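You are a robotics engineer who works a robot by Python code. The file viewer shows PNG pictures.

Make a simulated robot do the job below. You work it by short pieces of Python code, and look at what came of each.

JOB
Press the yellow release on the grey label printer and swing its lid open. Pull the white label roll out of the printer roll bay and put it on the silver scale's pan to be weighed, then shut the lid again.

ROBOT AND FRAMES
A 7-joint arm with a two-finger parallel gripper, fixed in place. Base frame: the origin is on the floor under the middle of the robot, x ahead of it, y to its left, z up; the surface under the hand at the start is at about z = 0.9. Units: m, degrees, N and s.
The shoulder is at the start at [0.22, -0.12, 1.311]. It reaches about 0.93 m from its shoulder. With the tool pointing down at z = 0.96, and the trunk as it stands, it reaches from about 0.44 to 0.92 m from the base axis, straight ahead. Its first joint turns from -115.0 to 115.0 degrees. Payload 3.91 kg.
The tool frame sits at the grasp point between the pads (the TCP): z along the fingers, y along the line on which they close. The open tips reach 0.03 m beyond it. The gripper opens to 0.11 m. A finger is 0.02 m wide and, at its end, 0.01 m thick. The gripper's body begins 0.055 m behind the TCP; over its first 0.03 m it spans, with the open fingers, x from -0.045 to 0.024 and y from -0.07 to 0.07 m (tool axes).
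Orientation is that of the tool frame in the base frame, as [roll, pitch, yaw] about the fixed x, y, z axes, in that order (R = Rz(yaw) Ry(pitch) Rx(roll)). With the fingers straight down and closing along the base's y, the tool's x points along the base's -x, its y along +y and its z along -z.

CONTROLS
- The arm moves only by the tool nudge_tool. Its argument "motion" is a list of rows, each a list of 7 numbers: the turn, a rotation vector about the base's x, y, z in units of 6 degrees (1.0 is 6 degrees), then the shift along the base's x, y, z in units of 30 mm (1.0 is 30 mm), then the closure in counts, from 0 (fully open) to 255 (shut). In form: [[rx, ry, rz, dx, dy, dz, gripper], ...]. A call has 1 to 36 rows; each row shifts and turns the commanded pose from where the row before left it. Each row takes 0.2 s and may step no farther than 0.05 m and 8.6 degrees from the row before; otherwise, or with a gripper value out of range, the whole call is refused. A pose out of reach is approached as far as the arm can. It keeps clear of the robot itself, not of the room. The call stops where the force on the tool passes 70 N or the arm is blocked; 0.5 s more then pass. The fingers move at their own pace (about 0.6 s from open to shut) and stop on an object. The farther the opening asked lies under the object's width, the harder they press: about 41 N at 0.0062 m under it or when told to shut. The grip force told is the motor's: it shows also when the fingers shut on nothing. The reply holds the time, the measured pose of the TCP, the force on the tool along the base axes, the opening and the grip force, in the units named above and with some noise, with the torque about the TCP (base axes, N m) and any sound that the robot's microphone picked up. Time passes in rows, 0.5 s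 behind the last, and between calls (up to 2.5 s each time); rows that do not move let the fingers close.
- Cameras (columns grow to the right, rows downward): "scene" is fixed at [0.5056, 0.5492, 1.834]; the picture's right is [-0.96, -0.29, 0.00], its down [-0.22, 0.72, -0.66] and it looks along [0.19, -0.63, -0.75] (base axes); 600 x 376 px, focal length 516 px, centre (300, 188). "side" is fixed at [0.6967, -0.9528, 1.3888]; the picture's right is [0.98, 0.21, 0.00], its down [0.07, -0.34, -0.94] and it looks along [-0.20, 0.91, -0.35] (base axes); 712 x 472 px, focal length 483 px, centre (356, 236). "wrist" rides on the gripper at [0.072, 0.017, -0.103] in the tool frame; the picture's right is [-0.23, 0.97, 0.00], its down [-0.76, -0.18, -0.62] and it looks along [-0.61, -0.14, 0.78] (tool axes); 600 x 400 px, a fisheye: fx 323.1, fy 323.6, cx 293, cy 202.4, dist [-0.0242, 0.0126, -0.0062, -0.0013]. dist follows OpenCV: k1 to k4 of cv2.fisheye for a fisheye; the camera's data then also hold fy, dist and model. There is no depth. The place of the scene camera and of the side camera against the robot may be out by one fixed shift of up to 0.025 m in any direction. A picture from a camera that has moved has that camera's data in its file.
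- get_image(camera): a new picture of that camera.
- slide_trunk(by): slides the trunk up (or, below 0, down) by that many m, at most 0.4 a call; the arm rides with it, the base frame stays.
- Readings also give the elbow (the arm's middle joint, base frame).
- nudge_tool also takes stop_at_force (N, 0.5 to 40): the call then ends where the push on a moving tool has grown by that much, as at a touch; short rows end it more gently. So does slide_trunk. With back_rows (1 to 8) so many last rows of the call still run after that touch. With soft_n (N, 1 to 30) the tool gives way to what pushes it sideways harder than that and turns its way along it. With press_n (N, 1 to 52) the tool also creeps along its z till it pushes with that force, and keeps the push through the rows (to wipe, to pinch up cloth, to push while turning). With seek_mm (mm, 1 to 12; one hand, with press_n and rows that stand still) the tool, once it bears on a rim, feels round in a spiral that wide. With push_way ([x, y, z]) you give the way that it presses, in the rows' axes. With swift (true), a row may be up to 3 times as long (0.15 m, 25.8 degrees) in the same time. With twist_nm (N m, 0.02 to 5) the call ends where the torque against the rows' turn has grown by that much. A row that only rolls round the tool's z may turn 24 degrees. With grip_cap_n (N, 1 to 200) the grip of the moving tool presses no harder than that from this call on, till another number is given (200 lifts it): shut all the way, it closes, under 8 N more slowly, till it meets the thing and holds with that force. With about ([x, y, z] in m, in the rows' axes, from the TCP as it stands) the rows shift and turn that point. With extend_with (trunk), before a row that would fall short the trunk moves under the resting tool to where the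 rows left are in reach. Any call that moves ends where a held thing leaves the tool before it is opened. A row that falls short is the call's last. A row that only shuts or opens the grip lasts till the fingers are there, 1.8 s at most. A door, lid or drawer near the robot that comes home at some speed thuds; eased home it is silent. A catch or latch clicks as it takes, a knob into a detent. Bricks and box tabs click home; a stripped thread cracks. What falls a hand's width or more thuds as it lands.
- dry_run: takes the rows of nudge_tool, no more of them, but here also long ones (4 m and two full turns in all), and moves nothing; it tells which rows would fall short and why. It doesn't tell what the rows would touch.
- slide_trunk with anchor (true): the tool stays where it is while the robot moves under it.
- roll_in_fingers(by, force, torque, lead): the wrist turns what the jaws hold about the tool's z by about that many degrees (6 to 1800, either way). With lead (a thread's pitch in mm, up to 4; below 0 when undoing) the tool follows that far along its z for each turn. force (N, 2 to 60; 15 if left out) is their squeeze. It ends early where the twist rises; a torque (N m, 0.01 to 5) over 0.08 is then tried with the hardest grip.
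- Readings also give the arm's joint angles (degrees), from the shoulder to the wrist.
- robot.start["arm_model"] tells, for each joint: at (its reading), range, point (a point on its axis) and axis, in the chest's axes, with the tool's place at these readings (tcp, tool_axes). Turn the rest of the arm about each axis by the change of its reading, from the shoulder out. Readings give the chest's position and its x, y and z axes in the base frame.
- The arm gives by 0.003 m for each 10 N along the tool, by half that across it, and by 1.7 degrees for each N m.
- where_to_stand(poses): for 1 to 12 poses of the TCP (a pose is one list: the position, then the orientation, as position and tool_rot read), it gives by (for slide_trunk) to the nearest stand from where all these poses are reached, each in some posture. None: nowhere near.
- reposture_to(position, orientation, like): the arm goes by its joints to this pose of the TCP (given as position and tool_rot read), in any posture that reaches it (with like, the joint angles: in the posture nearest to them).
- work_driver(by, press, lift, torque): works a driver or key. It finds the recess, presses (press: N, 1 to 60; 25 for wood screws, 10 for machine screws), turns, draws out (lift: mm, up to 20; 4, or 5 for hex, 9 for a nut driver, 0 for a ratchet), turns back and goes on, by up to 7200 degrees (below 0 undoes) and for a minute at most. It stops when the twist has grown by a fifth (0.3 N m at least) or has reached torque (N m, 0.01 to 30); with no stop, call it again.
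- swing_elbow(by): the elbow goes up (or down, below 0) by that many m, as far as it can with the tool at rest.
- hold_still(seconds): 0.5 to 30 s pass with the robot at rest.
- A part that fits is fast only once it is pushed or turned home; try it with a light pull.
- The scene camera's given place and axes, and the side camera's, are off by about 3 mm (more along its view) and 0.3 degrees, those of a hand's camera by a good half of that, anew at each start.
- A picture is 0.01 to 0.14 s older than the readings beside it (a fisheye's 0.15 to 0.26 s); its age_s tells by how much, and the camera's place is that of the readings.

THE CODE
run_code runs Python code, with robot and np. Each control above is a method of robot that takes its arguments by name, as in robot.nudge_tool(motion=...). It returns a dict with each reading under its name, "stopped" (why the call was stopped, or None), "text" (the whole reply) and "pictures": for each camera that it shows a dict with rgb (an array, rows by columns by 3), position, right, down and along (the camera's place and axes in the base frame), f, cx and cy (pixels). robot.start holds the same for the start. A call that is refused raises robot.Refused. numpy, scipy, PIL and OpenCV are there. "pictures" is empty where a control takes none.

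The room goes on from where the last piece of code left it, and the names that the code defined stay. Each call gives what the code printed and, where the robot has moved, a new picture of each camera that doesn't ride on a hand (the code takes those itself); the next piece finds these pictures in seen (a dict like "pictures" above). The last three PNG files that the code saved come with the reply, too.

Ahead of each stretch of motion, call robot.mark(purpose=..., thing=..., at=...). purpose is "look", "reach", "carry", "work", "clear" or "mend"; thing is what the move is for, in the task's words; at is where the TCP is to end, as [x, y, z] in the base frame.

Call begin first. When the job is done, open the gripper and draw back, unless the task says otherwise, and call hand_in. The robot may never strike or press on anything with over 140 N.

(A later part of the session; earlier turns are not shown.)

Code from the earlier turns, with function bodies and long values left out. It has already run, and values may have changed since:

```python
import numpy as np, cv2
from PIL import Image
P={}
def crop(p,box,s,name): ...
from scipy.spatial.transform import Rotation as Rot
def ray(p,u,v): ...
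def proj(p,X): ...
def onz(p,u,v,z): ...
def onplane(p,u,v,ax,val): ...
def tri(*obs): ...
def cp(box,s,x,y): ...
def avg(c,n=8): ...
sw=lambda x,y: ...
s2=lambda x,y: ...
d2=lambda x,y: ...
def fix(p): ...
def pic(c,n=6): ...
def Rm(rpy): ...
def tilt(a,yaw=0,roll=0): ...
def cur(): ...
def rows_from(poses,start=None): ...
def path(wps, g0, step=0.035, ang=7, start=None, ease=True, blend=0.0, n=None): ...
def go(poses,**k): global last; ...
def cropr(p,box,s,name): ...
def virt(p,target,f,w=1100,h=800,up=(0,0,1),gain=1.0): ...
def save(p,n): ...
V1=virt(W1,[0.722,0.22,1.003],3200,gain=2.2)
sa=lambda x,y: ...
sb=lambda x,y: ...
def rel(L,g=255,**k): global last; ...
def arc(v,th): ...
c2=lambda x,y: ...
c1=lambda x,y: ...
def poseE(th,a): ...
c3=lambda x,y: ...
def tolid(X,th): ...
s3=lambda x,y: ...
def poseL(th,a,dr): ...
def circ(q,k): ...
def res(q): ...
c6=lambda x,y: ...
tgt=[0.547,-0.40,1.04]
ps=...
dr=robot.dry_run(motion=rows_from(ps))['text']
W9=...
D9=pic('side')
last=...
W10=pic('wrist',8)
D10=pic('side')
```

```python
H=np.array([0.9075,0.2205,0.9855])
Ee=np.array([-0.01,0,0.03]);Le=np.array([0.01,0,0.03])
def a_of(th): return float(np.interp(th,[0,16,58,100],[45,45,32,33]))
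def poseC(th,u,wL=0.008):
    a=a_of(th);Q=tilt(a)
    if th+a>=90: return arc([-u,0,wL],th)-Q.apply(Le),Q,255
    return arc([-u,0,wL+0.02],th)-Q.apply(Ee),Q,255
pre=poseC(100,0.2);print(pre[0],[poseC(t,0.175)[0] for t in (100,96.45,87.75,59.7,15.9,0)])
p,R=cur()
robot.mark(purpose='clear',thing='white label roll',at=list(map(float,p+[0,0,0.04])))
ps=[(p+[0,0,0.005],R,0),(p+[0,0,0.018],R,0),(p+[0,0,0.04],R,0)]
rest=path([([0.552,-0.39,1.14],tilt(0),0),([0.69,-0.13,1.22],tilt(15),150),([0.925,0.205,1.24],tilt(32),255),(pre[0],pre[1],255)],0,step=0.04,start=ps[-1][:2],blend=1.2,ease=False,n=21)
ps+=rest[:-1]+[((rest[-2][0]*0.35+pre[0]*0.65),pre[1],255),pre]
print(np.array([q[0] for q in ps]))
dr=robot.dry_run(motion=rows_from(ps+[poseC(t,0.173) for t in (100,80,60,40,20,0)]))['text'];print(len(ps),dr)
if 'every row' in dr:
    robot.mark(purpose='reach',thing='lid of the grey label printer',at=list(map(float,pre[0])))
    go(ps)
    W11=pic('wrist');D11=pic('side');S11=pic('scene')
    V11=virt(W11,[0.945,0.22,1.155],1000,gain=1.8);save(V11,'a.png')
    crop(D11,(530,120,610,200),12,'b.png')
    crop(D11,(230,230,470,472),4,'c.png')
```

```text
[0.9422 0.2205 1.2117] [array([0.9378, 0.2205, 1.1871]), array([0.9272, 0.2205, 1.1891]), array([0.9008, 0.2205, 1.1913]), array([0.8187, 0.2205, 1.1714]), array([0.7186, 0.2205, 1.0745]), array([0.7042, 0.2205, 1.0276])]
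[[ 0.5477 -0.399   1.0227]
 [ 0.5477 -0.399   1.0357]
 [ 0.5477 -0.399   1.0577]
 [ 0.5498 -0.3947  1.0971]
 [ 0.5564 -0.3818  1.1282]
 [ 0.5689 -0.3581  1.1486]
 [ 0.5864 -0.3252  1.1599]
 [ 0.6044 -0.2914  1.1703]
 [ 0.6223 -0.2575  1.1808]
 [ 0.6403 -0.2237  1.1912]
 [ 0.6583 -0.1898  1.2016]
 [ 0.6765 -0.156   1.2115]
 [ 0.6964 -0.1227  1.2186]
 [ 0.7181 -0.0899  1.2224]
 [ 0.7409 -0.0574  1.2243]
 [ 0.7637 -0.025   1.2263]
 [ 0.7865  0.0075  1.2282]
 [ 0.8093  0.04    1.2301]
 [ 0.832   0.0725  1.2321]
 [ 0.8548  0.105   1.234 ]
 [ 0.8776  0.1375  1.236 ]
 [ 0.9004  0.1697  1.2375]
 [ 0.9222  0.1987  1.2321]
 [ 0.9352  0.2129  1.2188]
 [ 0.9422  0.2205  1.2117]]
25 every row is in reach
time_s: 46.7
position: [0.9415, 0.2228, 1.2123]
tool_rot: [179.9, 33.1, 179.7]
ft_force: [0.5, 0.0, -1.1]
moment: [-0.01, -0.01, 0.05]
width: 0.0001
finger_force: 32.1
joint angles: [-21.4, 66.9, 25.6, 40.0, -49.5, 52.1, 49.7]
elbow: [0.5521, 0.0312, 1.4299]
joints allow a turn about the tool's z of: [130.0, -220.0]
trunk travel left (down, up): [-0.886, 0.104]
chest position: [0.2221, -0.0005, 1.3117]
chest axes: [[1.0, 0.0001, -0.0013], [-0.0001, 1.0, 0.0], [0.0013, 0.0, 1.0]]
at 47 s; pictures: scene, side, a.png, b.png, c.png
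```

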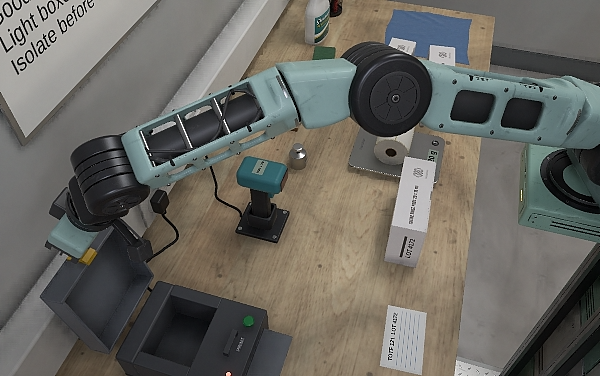

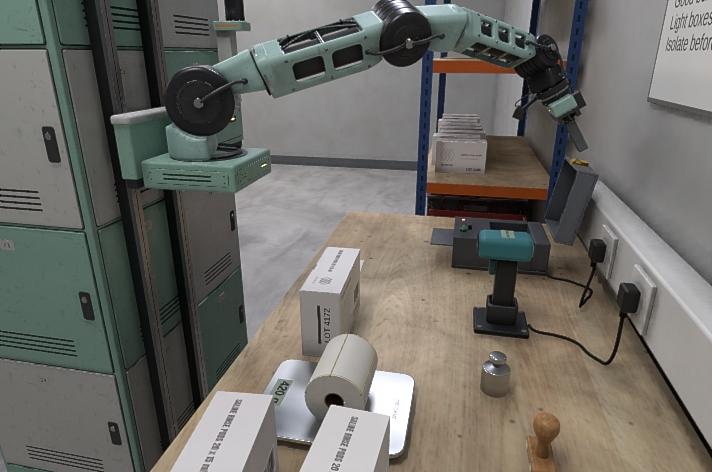

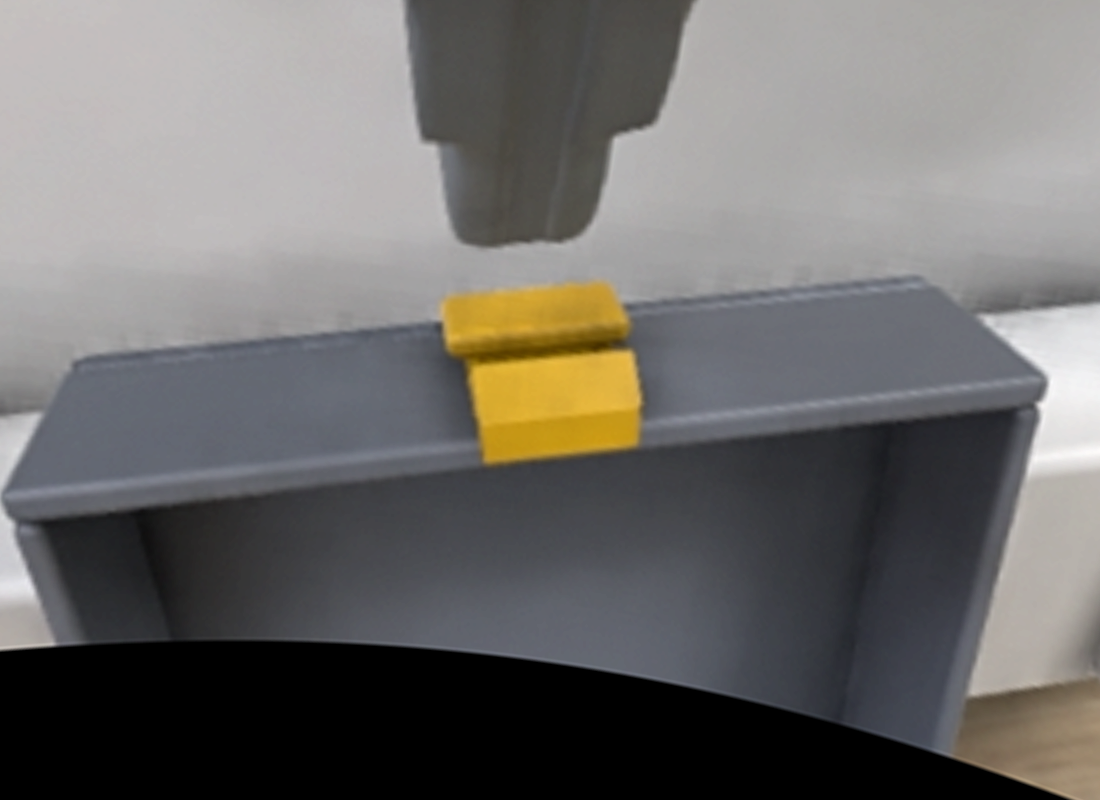

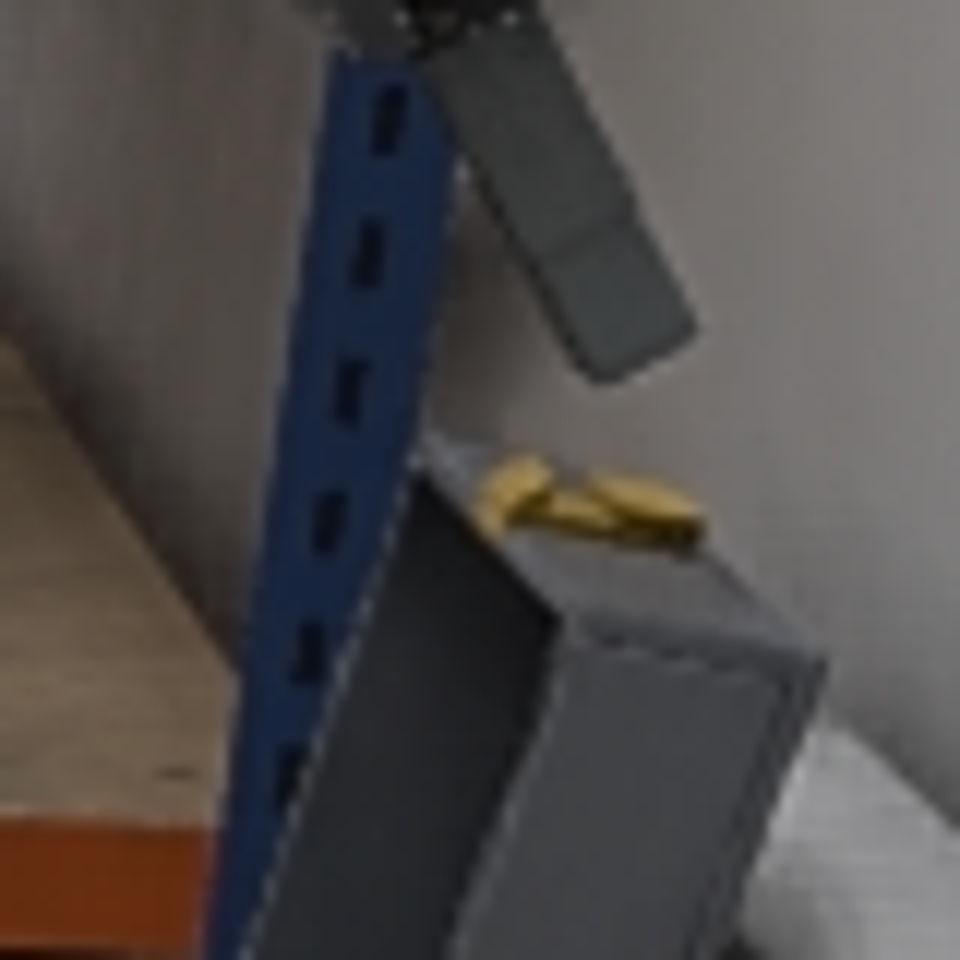

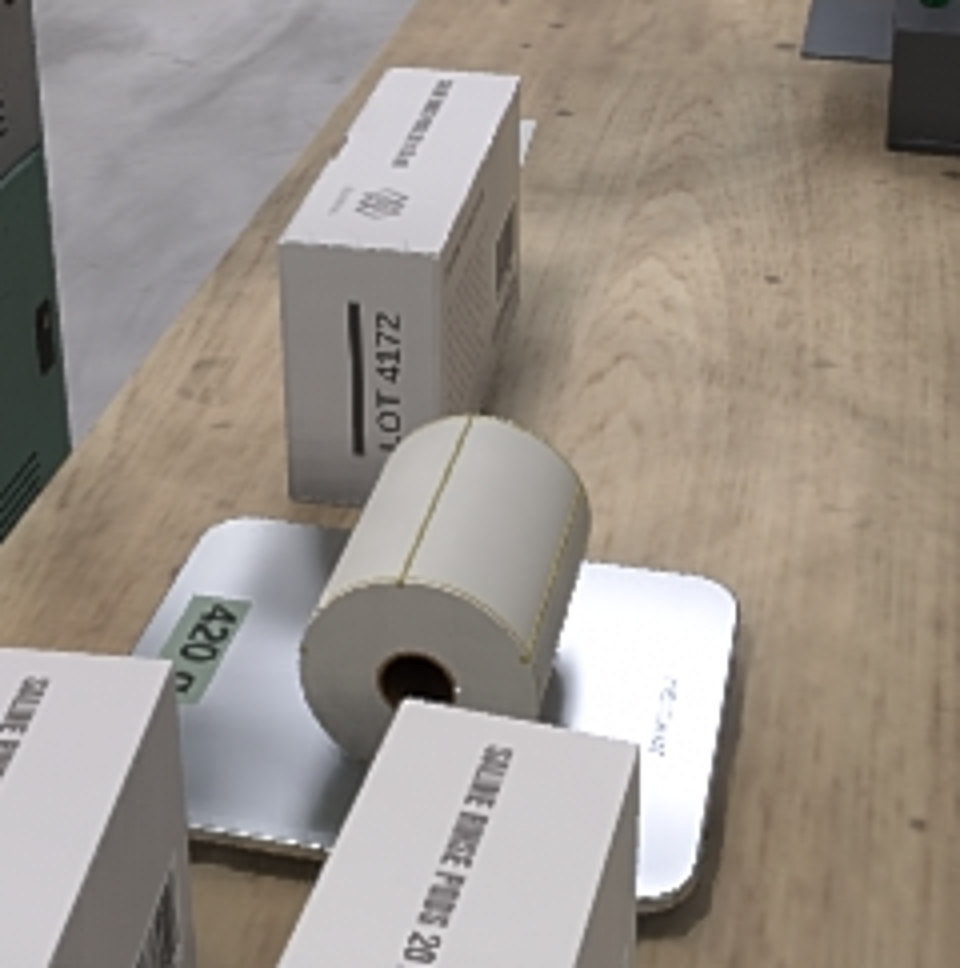

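```python
c11=lambda x,y:(D11,*cp((530,120),12,x,y))
for nm,u,v,y in [('L',600,388,0.216),('E',700,330,0.216),('hooktip',555,478,0.2085),('hook root',548,505,0.2085),('padlow',622,505,0.2055),('padtop',708,518,0.2055),('lidbot',560,615,0.141),('lidtop',828,655,0.141)]:
    print(nm,tolid(onplane(*c11(u,v),1,y),100))
for nm,u,v,y in [('hooktipL',474,366,0.2325),('hooktipR',633,349,0.2085),('padlowL',448,338,0.2355),('padlowR',628,318,0.2055),('lidL',2,497,0.2995),('lidR',1047,378,0.141)]:
    print(nm,tolid(onplane(V11,u,v,1,y),100))
p,R=cur();print(tolid(p+R.apply(Le),100), W11['position']-R.apply([0.072,0.017,-0.103]))
```

```text
L [-0.1983 -0.0045  0.0039]
E [-0.2123 -0.0045  0.0173]
hooktip [-0.1815 -0.012  -0.0003]
hook root [-0.1764 -0.012   0.0002]
padlow [-0.1796 -0.015   0.012 ]
padtop [-0.1805 -0.015   0.0273]
lidbot [-0.1683 -0.0795 -0.0084]
lidtop [-0.1712 -0.0795  0.0368]
hooktipL [-0.1887  0.012  -0.0065]
hooktipR [-0.1852 -0.012  -0.0002]
padlowL [-0.1907  0.015  -0.0012]
padlowR [-0.1825 -0.015   0.0155]
lidL [-0.1737  0.079  -0.0027]
lidR [-0.1735 -0.0795 -0.0028]
[-0.2005  0.0023  0.0073] [0.9429 0.2228 1.2117]
at 47 s; pictures: none, as the robot has not moved
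```

```python
inw=Rot.from_euler('y',100,degrees=True).apply([1,0,0])
robot.mark(purpose='reach',thing='lid of the grey label printer',at=list(map(float,poseC(100,0.174)[0])))
L=[inw*0.005+[0,-0.0007,0]]*3+[inw*0.004,inw*0.003,inw*0.002,inw*0.0015,inw*0.001]
rel(L,stop_at_force=8)
p,R=cur();print(tolid(p+R.apply(Le),100))
W12=pic('wrist');D12=pic('side')
V12=virt(W12,[0.945,0.22,1.155],900,gain=1.8);save(V12,'a.png')
crop(D12,(530,120,610,200),12,'b.png')
```

```text
time_s: 48.6
position: [0.9374, 0.2185, 1.1858]
tool_rot: [179.8, 33.2, 179.7]
ft_force: [0.8, -0.6, 2.6]
moment: [-0.03, 0.0, 0.01]
width: 0.0001
finger_force: 31.4
joint angles: [-20.9, 66.5, 23.8, 45.2, -50.5, 47.9, 53.1]
elbow: [0.5566, 0.0252, 1.4341]
joints allow a turn about the tool's z of: [130.0, -230.0]
trunk travel left (down, up): [-0.886, 0.104]
chest position: [0.2221, -0.0005, 1.3117]
chest axes: [[1.0, 0.0, -0.0012], [0.0, 1.0, 0.0], [0.0012, 0.0, 1.0]]
[-0.1737 -0.0019  0.0079]
at 49 s; pictures: scene, side, a.png, b.png
```

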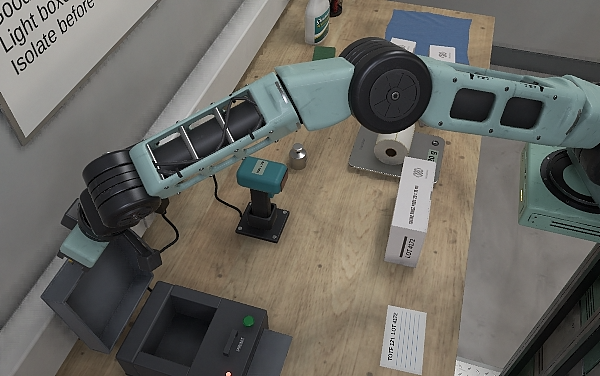

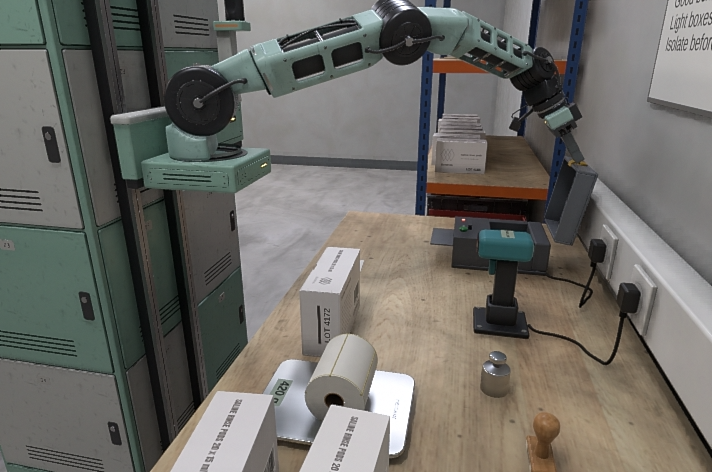

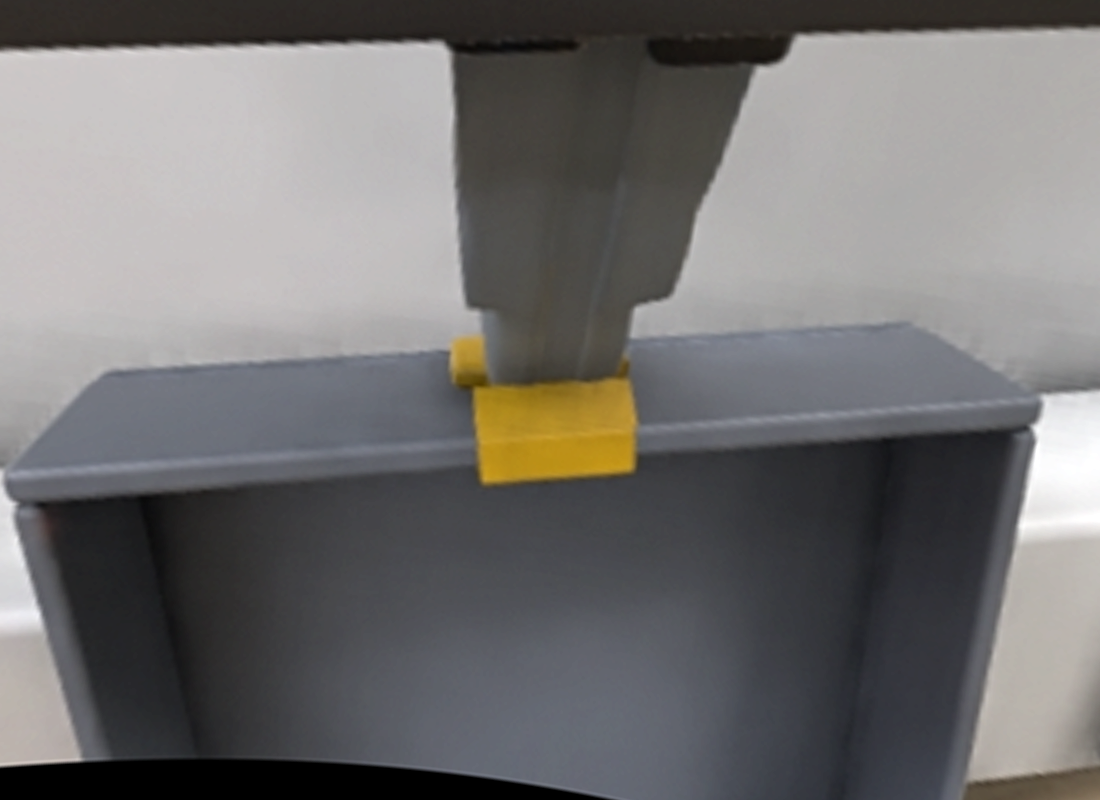

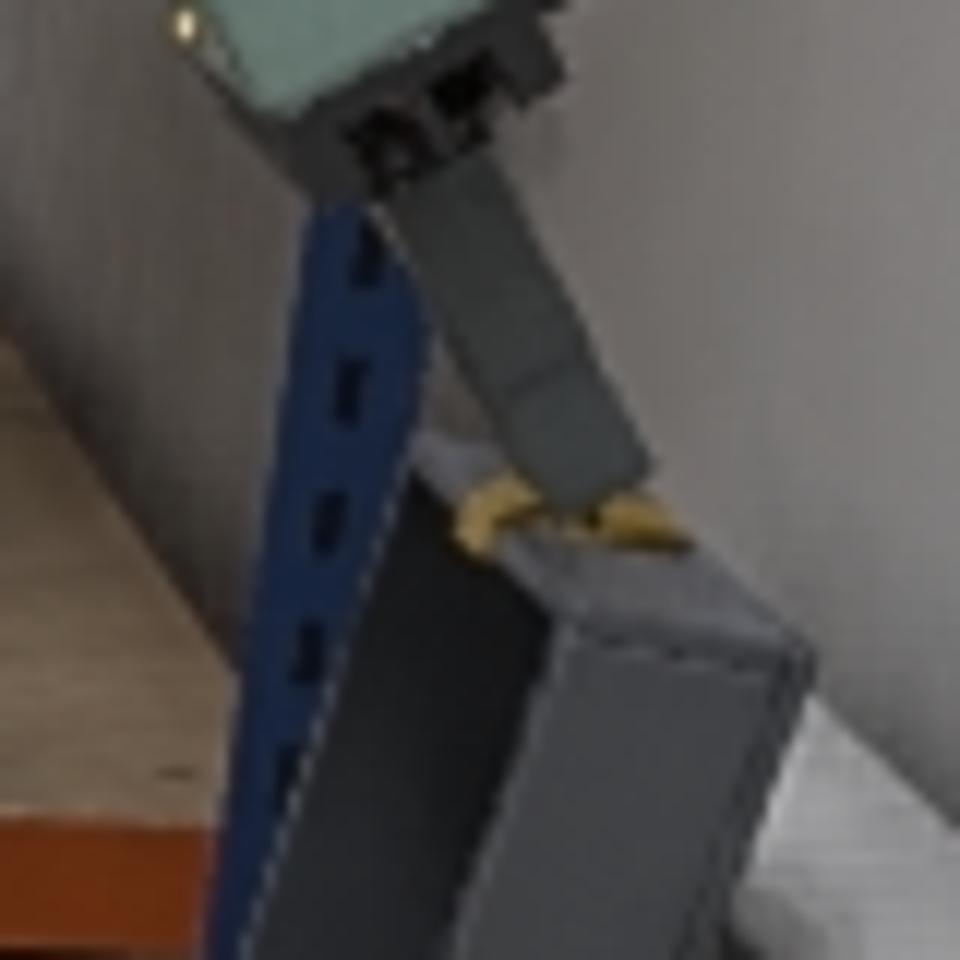

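```python
ths=[99,97,94,90.5,87,83.5,80,76.5,73,69.5,66,62.5,59,55.5,52,49,47,46]
ps=[poseC(t,0.174) for t in ths]
robot.mark(purpose='work',thing='lid of the grey label printer',at=list(map(float,ps[-1][0])))
go(ps)
p,R=cur();print(ps[-1][0],tolid(p+R.apply(Ee),46))
W13=pic('wrist');D13=pic('side')
V13=virt(W13,p+R.apply(Le),900,gain=1.8);save(V13,'a.png')
crop(D13,(480,130,560,210),12,'b.png')
```

```text
time_s: 52.6
position: [0.7782, 0.2208, 1.1498]
tool_rot: [-179.6, 35.9, 179.8]
ft_force: [-3.7, -1.8, 4.1]
moment: [-0.01, -0.04, -0.03]
width: 0.0001
finger_force: 31.8
joint angles: [-32.8, 46.9, 7.7, 92.2, -69.9, 28.2, 96.9]
elbow: [0.4741, 0.0485, 1.5442]
joints allow a turn about the tool's z of: [180.0, -270.0]
trunk travel left (down, up): [-0.886, 0.104]
chest position: [0.2207, -0.0005, 1.3114]
chest axes: [[1.0, 0.0, -0.0007], [0.0, 1.0, 0.0], [0.0007, 0.0, 1.0]]
[0.7811 0.2205 1.1486] [-0.1769  0.      0.0268]
at 53 s; pictures: scene, side, a.png, b.png
```

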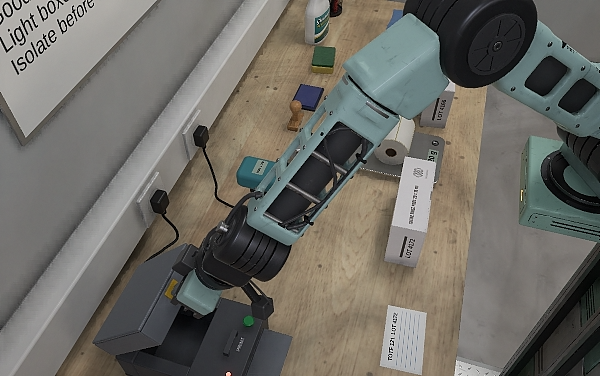

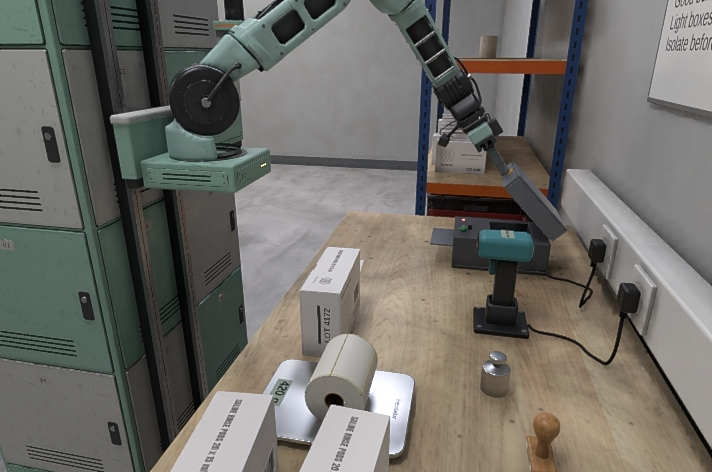

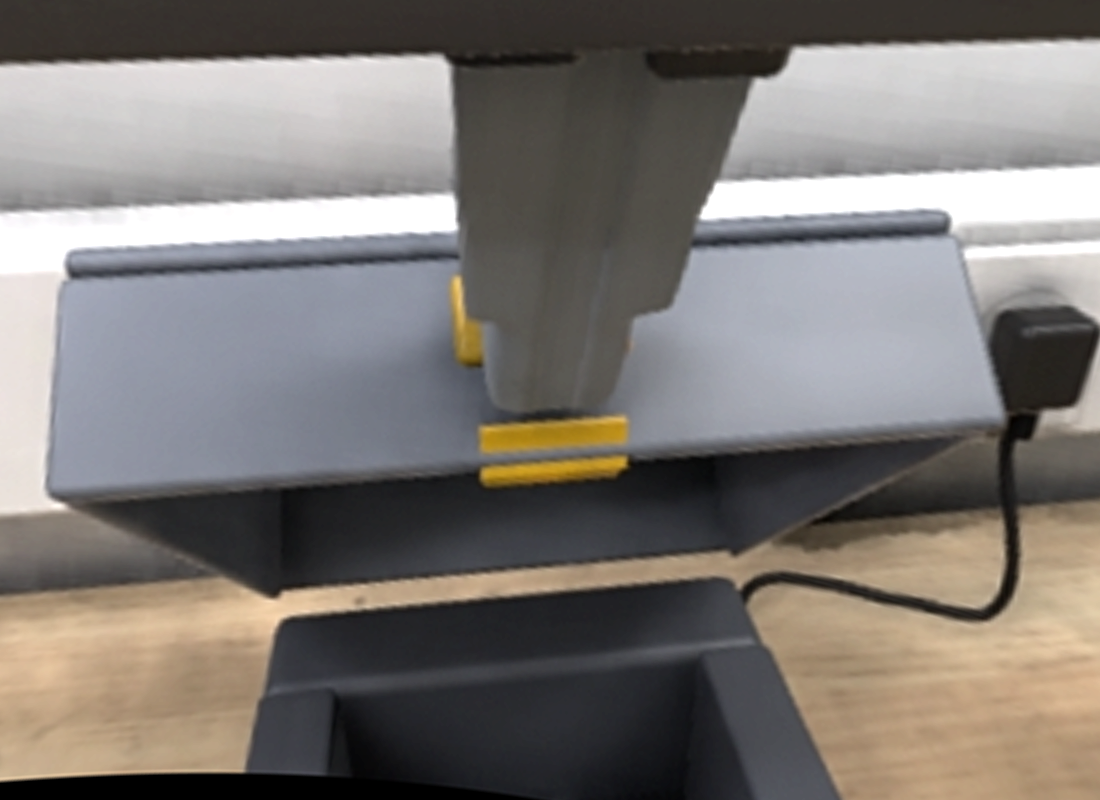

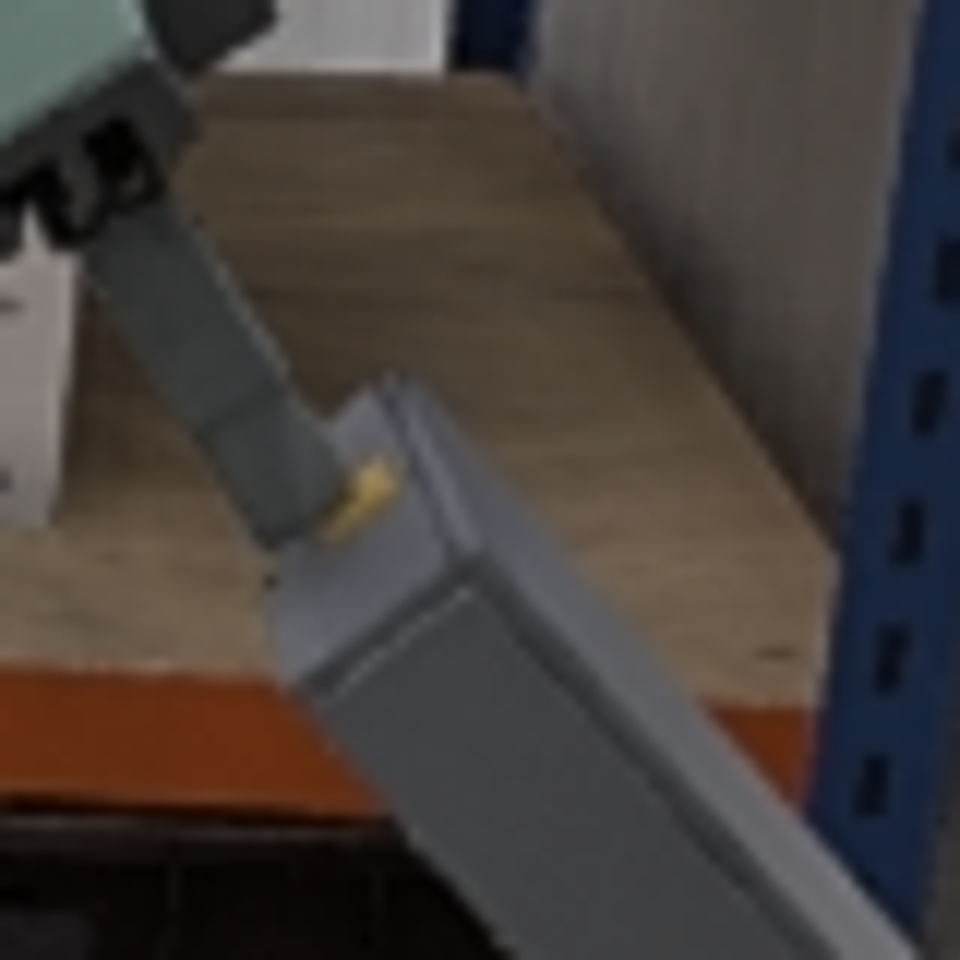

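```python
st=poseC(46,0.174)
ths=[45,43,40,36.5,33,29.5,26,22.5,19,15.5,12.5,9.5,7,5,3.4,2.1,1.1,0.3,-0.3]
ps=[poseC(t,np.interp(t,[20,46],[0.173,0.174])) for t in ths]
robot.mark(purpose='work',thing='lid of the grey label printer',at=list(map(float,ps[-1][0])))
last=robot.nudge_tool(motion=rows_from(ps,start=st[:2]));print(last['text'])
p,R=cur();print(ps[-1][0],tolid(p+R.apply(Ee),0))
W14=pic('wrist');D14=pic('side')
V14=virt(W14,[0.722,0.22,1.003],1000,gain=2);save(V14,'a.png')
crop(D14,(420,170,560,280),8,'b.png')
```

```text
time_s: 56.6
position: [0.7054, 0.2205, 1.0272]
tool_rot: [-179.7, 45.0, -179.9]
ft_force: [-3.8, -0.9, 2.6]
moment: [-0.03, -0.04, 0.01]
width: 0.0001
finger_force: 31.8
joint angles: [-47.1, 57.6, -2.3, 104.8, -117.0, 33.1, 158.7]
elbow: [0.4549, 0.1292, 1.4853]
joints allow a turn about the tool's z of: [80.0, -360.0]
trunk travel left (down, up): [-0.886, 0.104]
chest position: [0.2208, -0.0003, 1.3111]
chest axes: [[1.0, 0.0, -0.0008], [0.0, 1.0, -0.0001], [0.0008, 0.0001, 1.0]]
heard: click
[0.7061 0.2205 1.0267] [-0.1738 -0.0001  0.0276]
at 57 s; pictures: scene, side, a.png, b.png
```

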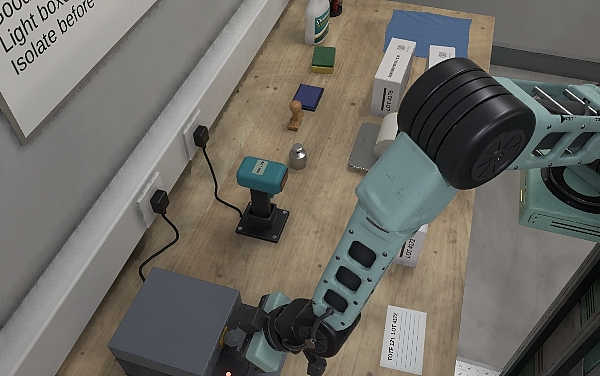

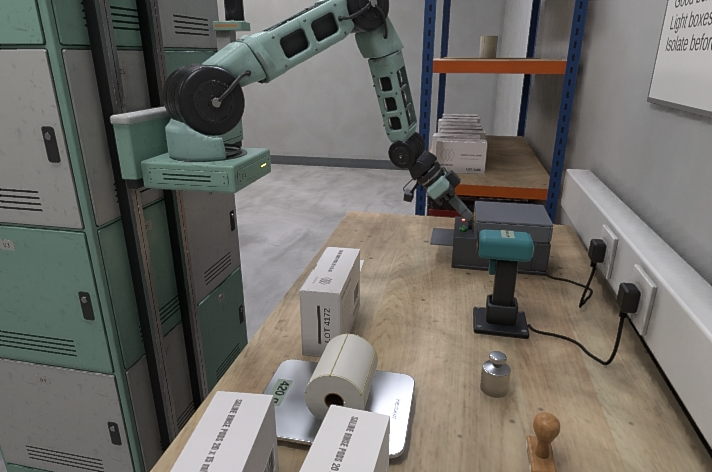

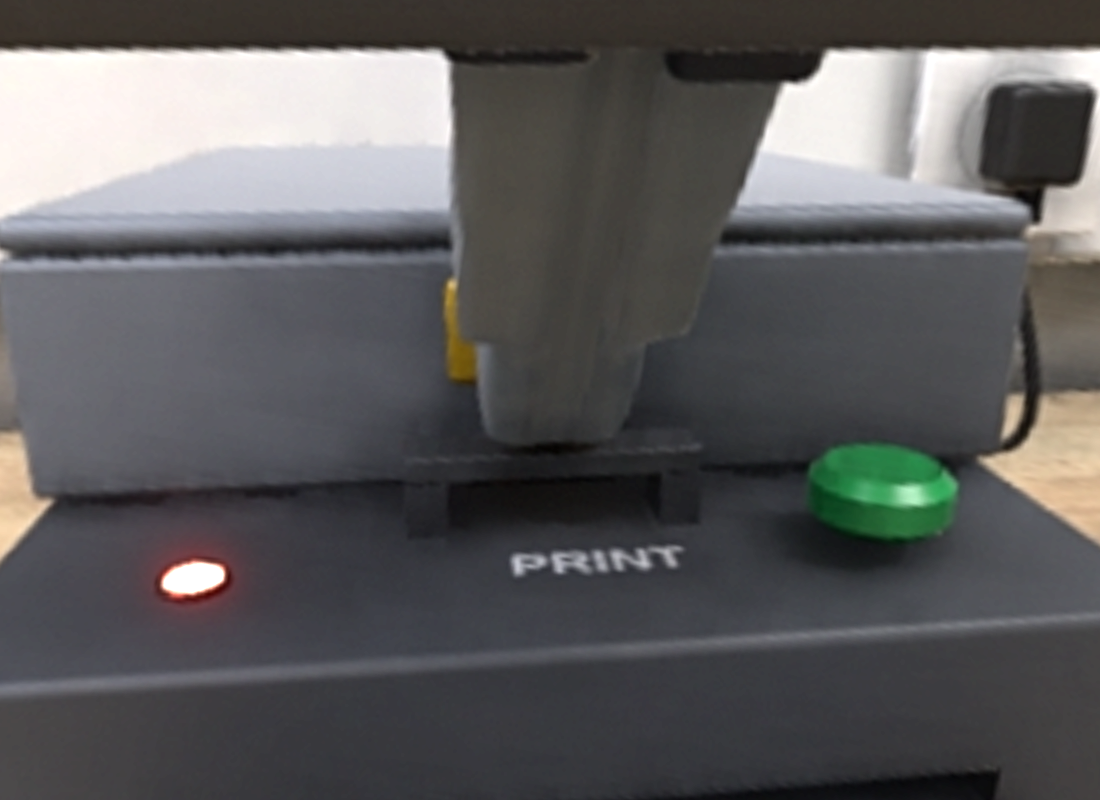

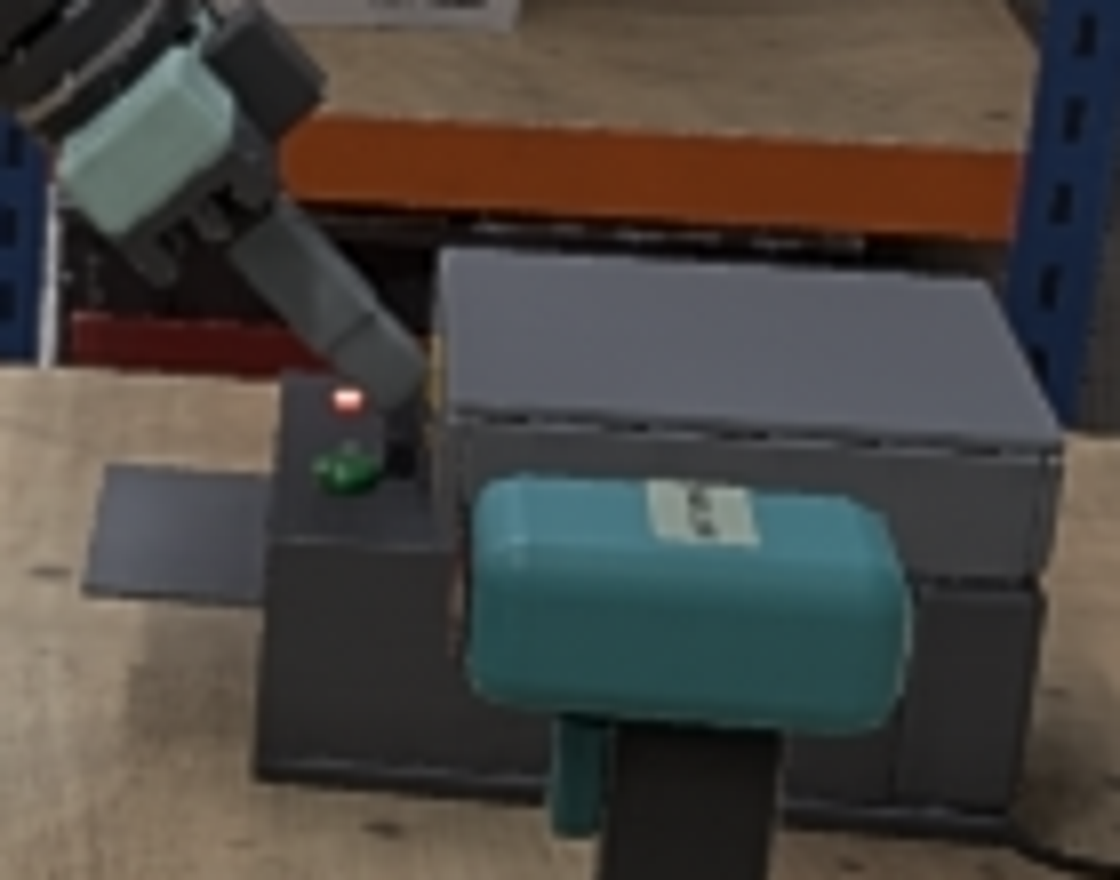

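```python
robot.mark(purpose='clear',thing='lid of the grey label printer',at=[0.64,0.2205,1.087])
L=[([-0.003,0,0],255),([-0.005,0,0],255),([-0.007,0,0.001],255),([-0.012,0,0.011],255),([-0.015,0,0.018],230),([-0.015,0,0.019],110),([-0.008,0,0.011],0)]
last=robot.nudge_tool(motion=[[0,0,0,*[x/0.03 for x in d],g] for d,g in L]);print(last['text'])
W15=pic('wrist',10);D15=pic('side',8);S15=pic('scene',8)
V15=virt(W15,[0.722,0.22,1.003],3200,w=1100,h=800,gain=2.2)
Image.fromarray(np.hstack([V1['rgb'][:,150:950],V15['rgb'][:,150:950]])).save('a.png')
Image.fromarray(np.vstack([P['side']['rgb'][180:280,415:575],D15['rgb'][180:280,415:575]])).resize((960,1200),Image.BICUBIC).save('b.png')
Image.fromarray(np.hstack([D10['rgb'][300:472,240:440],D15['rgb'][300:472,240:440]])).resize((1400,602),Image.BICUBIC).save('c.png')
```

```text
time_s: 58.7
position: [0.6405, 0.2212, 1.0859]
tool_rot: [180.0, 44.9, -179.9]
ft_force: [0.2, -0.1, 0.1]
moment: [0.0, 0.0, -0.02]
width: 0.11
finger_force: 0.1
joint angles: [-51.9, 46.9, -0.9, 116.7, -112.3, 35.9, 158.6]
elbow: [0.4097, 0.1188, 1.542]
joints allow a turn about the tool's z of: [20.0, -360.0]
trunk travel left (down, up): [-0.886, 0.104]
chest position: [0.2209, -0.0003, 1.3117]
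chest axes: [[1.0, 0.0, -0.0009], [0.0, 1.0, -0.0001], [0.0009, 0.0001, 1.0]]
at 59 s; pictures: scene, side, a.png, b.png, c.png
```

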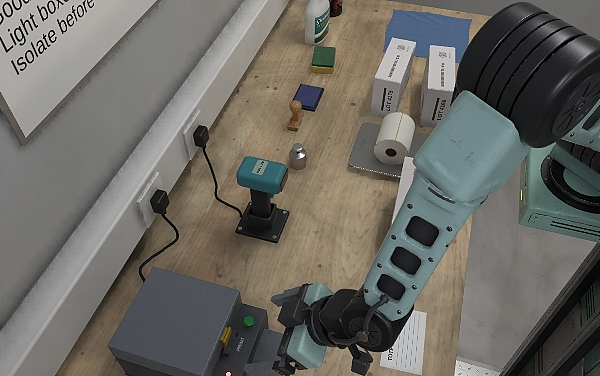

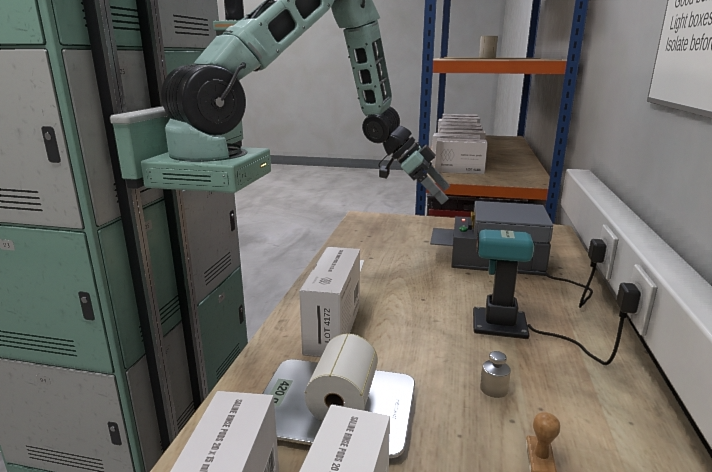

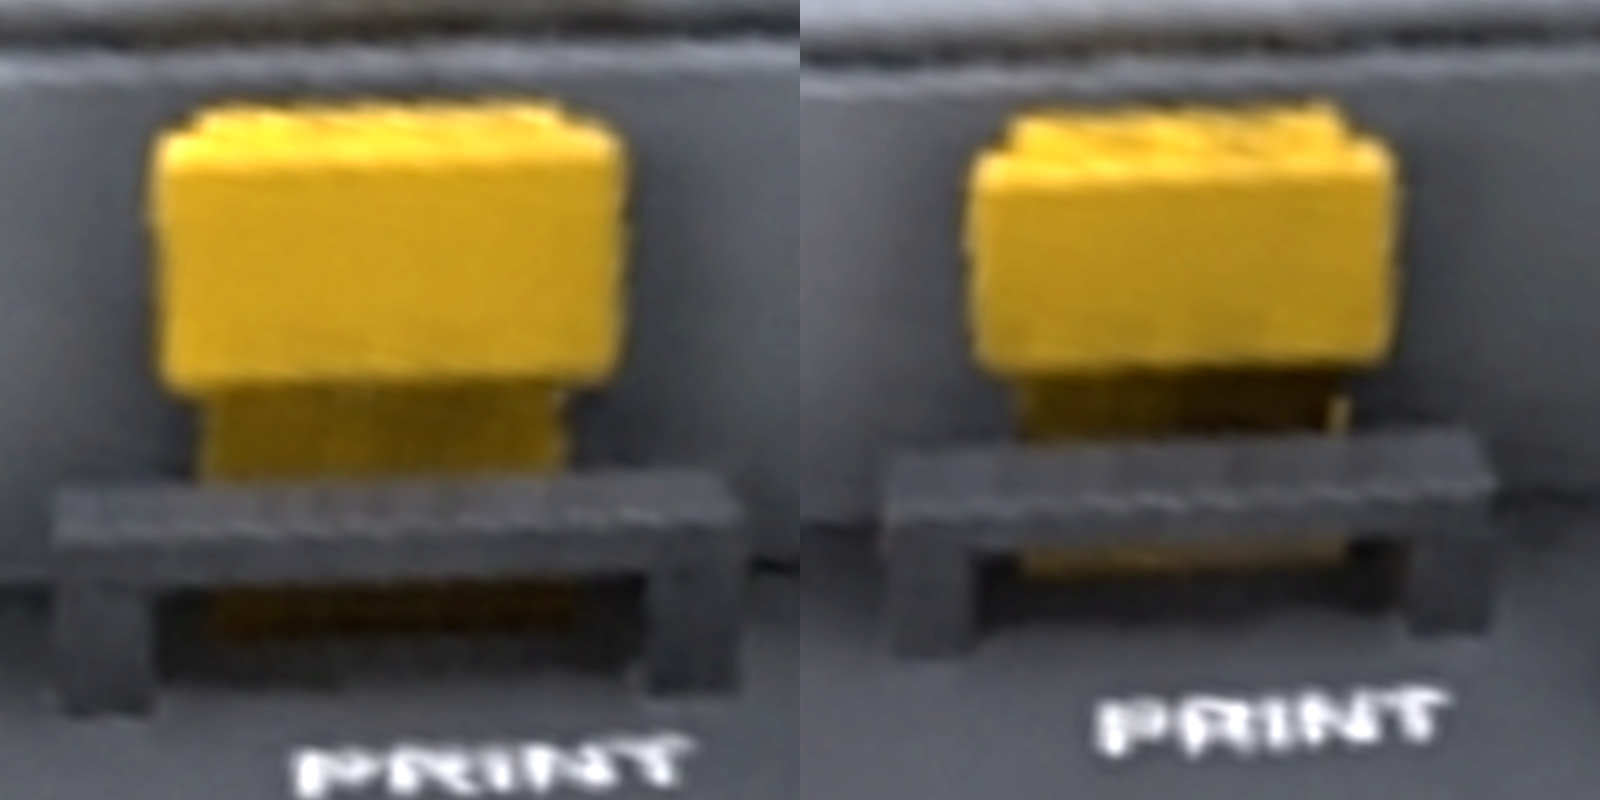

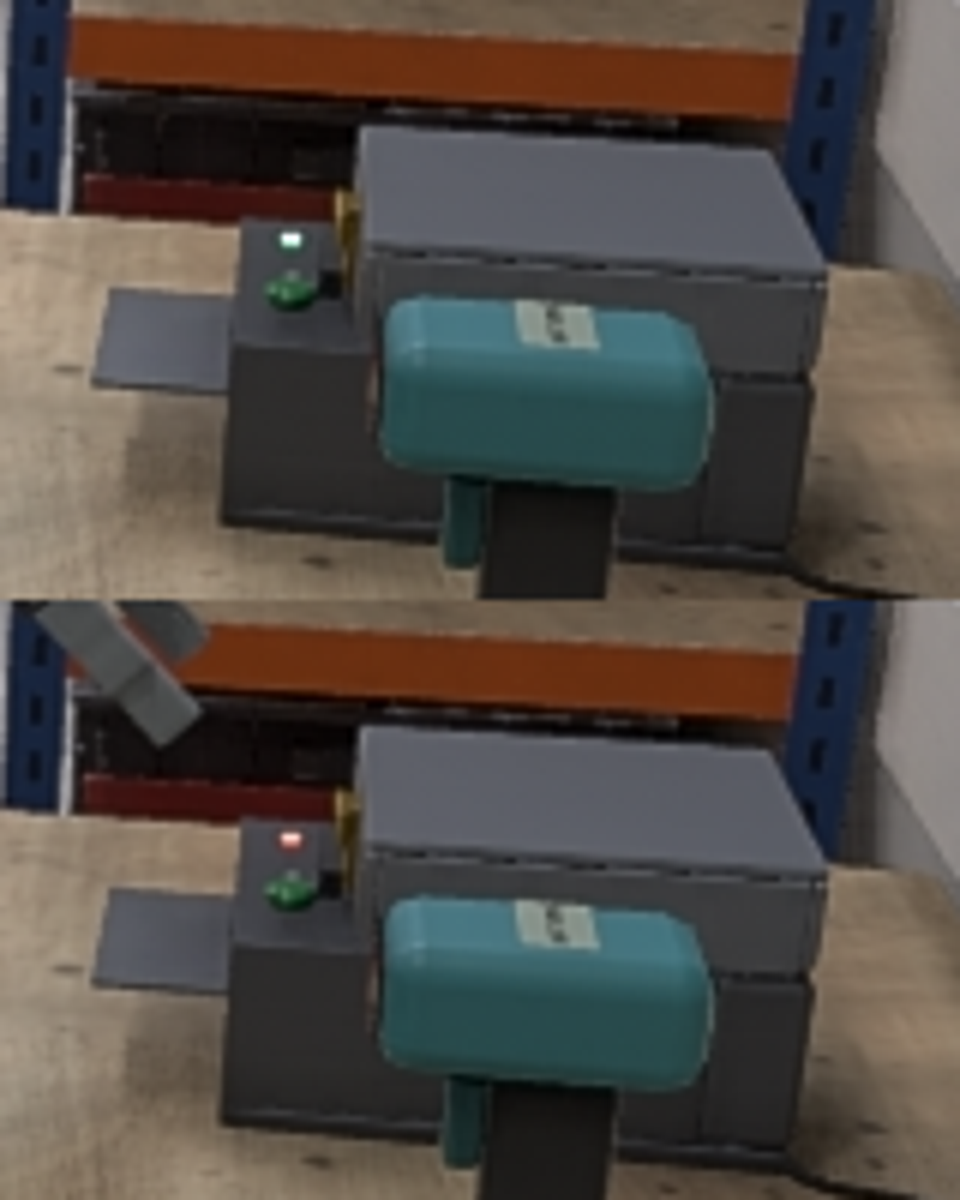

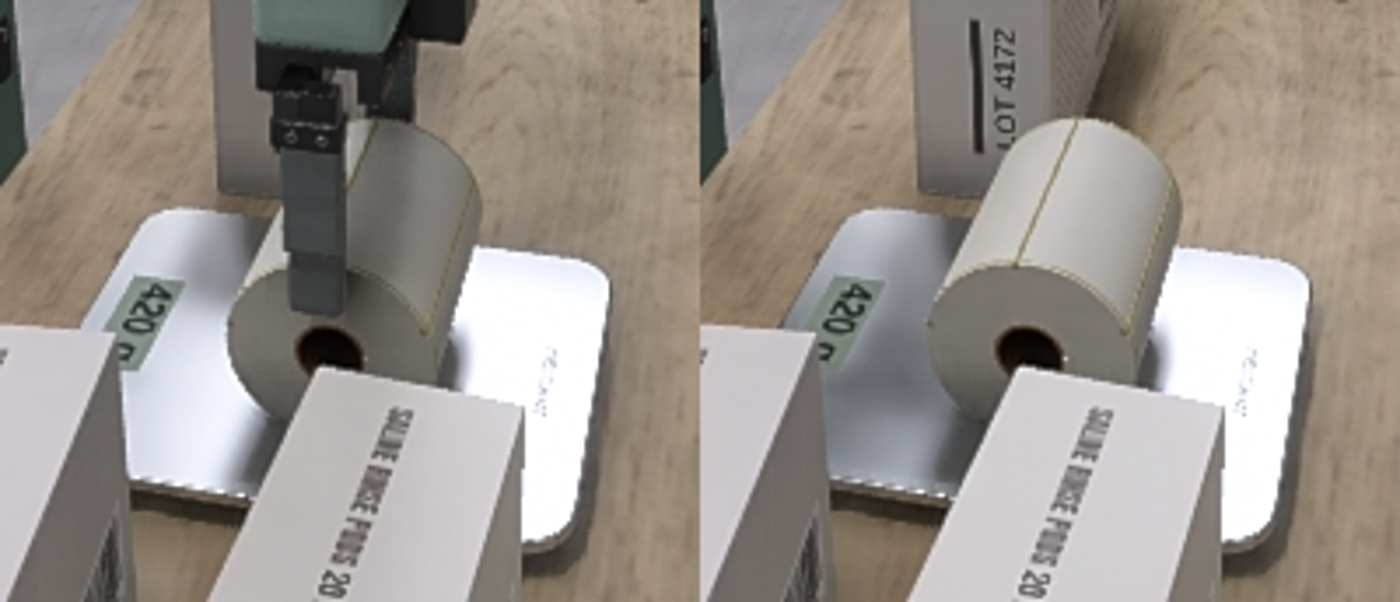

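```python
tgt=[0.59,0.221,1.15]
robot.mark(purpose='clear',thing='grey label printer',at=tgt)
go(path([(tgt,tilt(40),0)],0,step=0.03))
D16=pic('side',8);S16=pic('scene',8)
Image.fromarray(np.vstack([P['scene']['rgb'],S16['rgb']])).resize((960,1203),Image.BICUBIC).save('a.png')
```

```text
time_s: 60.2
position: [0.5895, 0.2212, 1.1507]
tool_rot: [-179.6, 40.0, -180.0]
ft_force: [-0.6, 0.3, -0.6]
moment: [0.01, -0.02, 0.03]
width: 0.11
finger_force: 0.0
joint angles: [-54.4, 34.7, 1.1, 122.1, -93.5, 32.8, 141.8]
elbow: [0.364, 0.0839, 1.6046]
joints allow a turn about the tool's z of: [30.0, -310.0]
trunk travel left (down, up): [-0.886, 0.104]
chest position: [0.2209, -0.0003, 1.3117]
chest axes: [[1.0, 0.0, -0.0008], [0.0, 1.0, -0.0001], [0.0008, 0.0001, 1.0]]
at 60 s; pictures: scene, side, a.png
```

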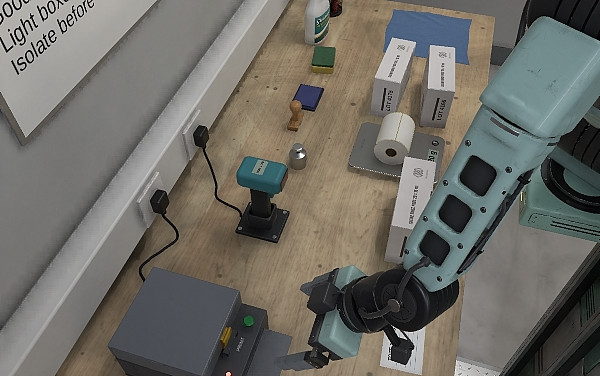

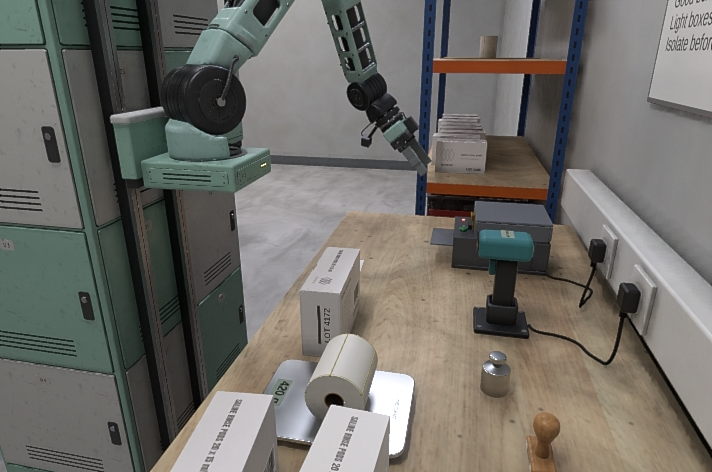

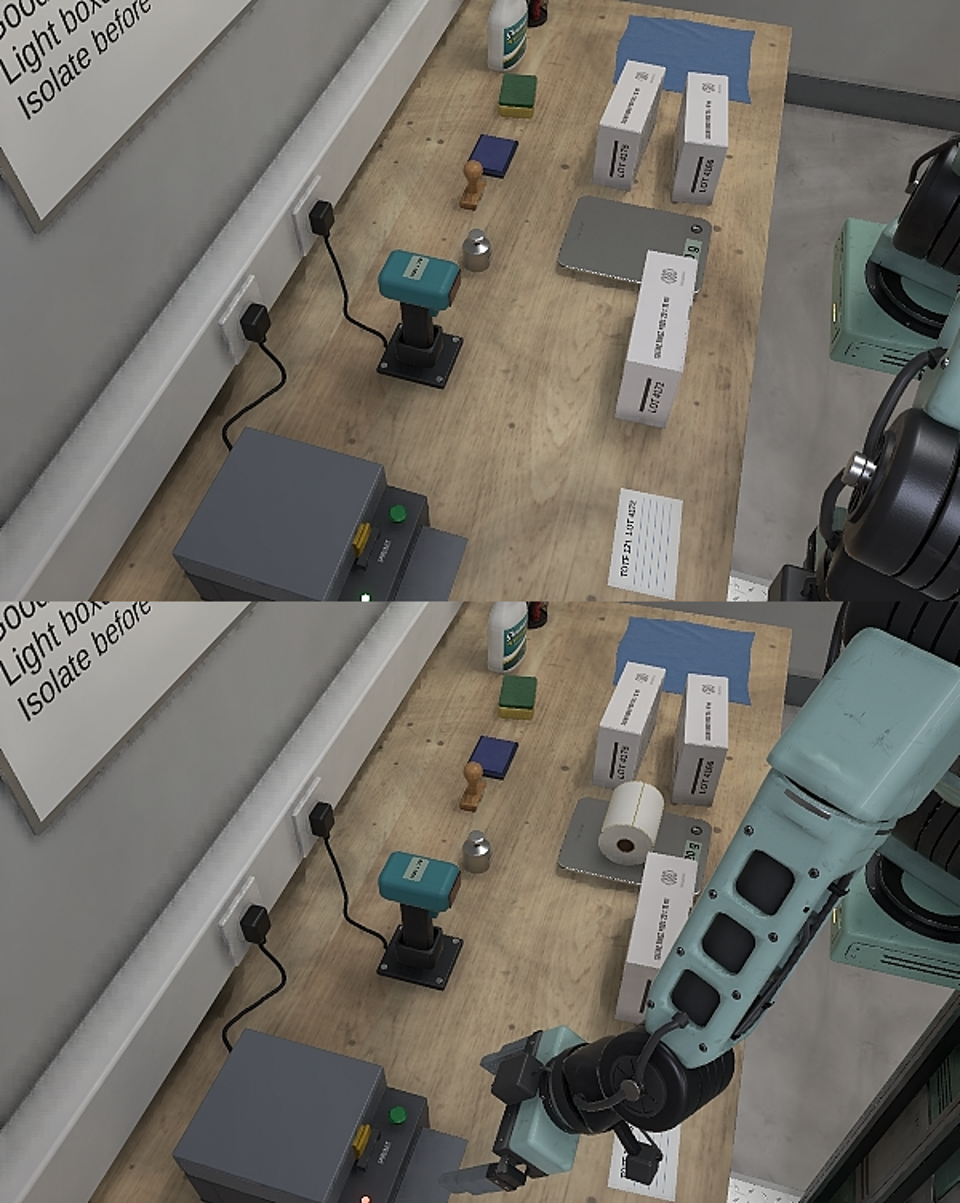

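Request:
hand_in()

```text
Handed in.
```

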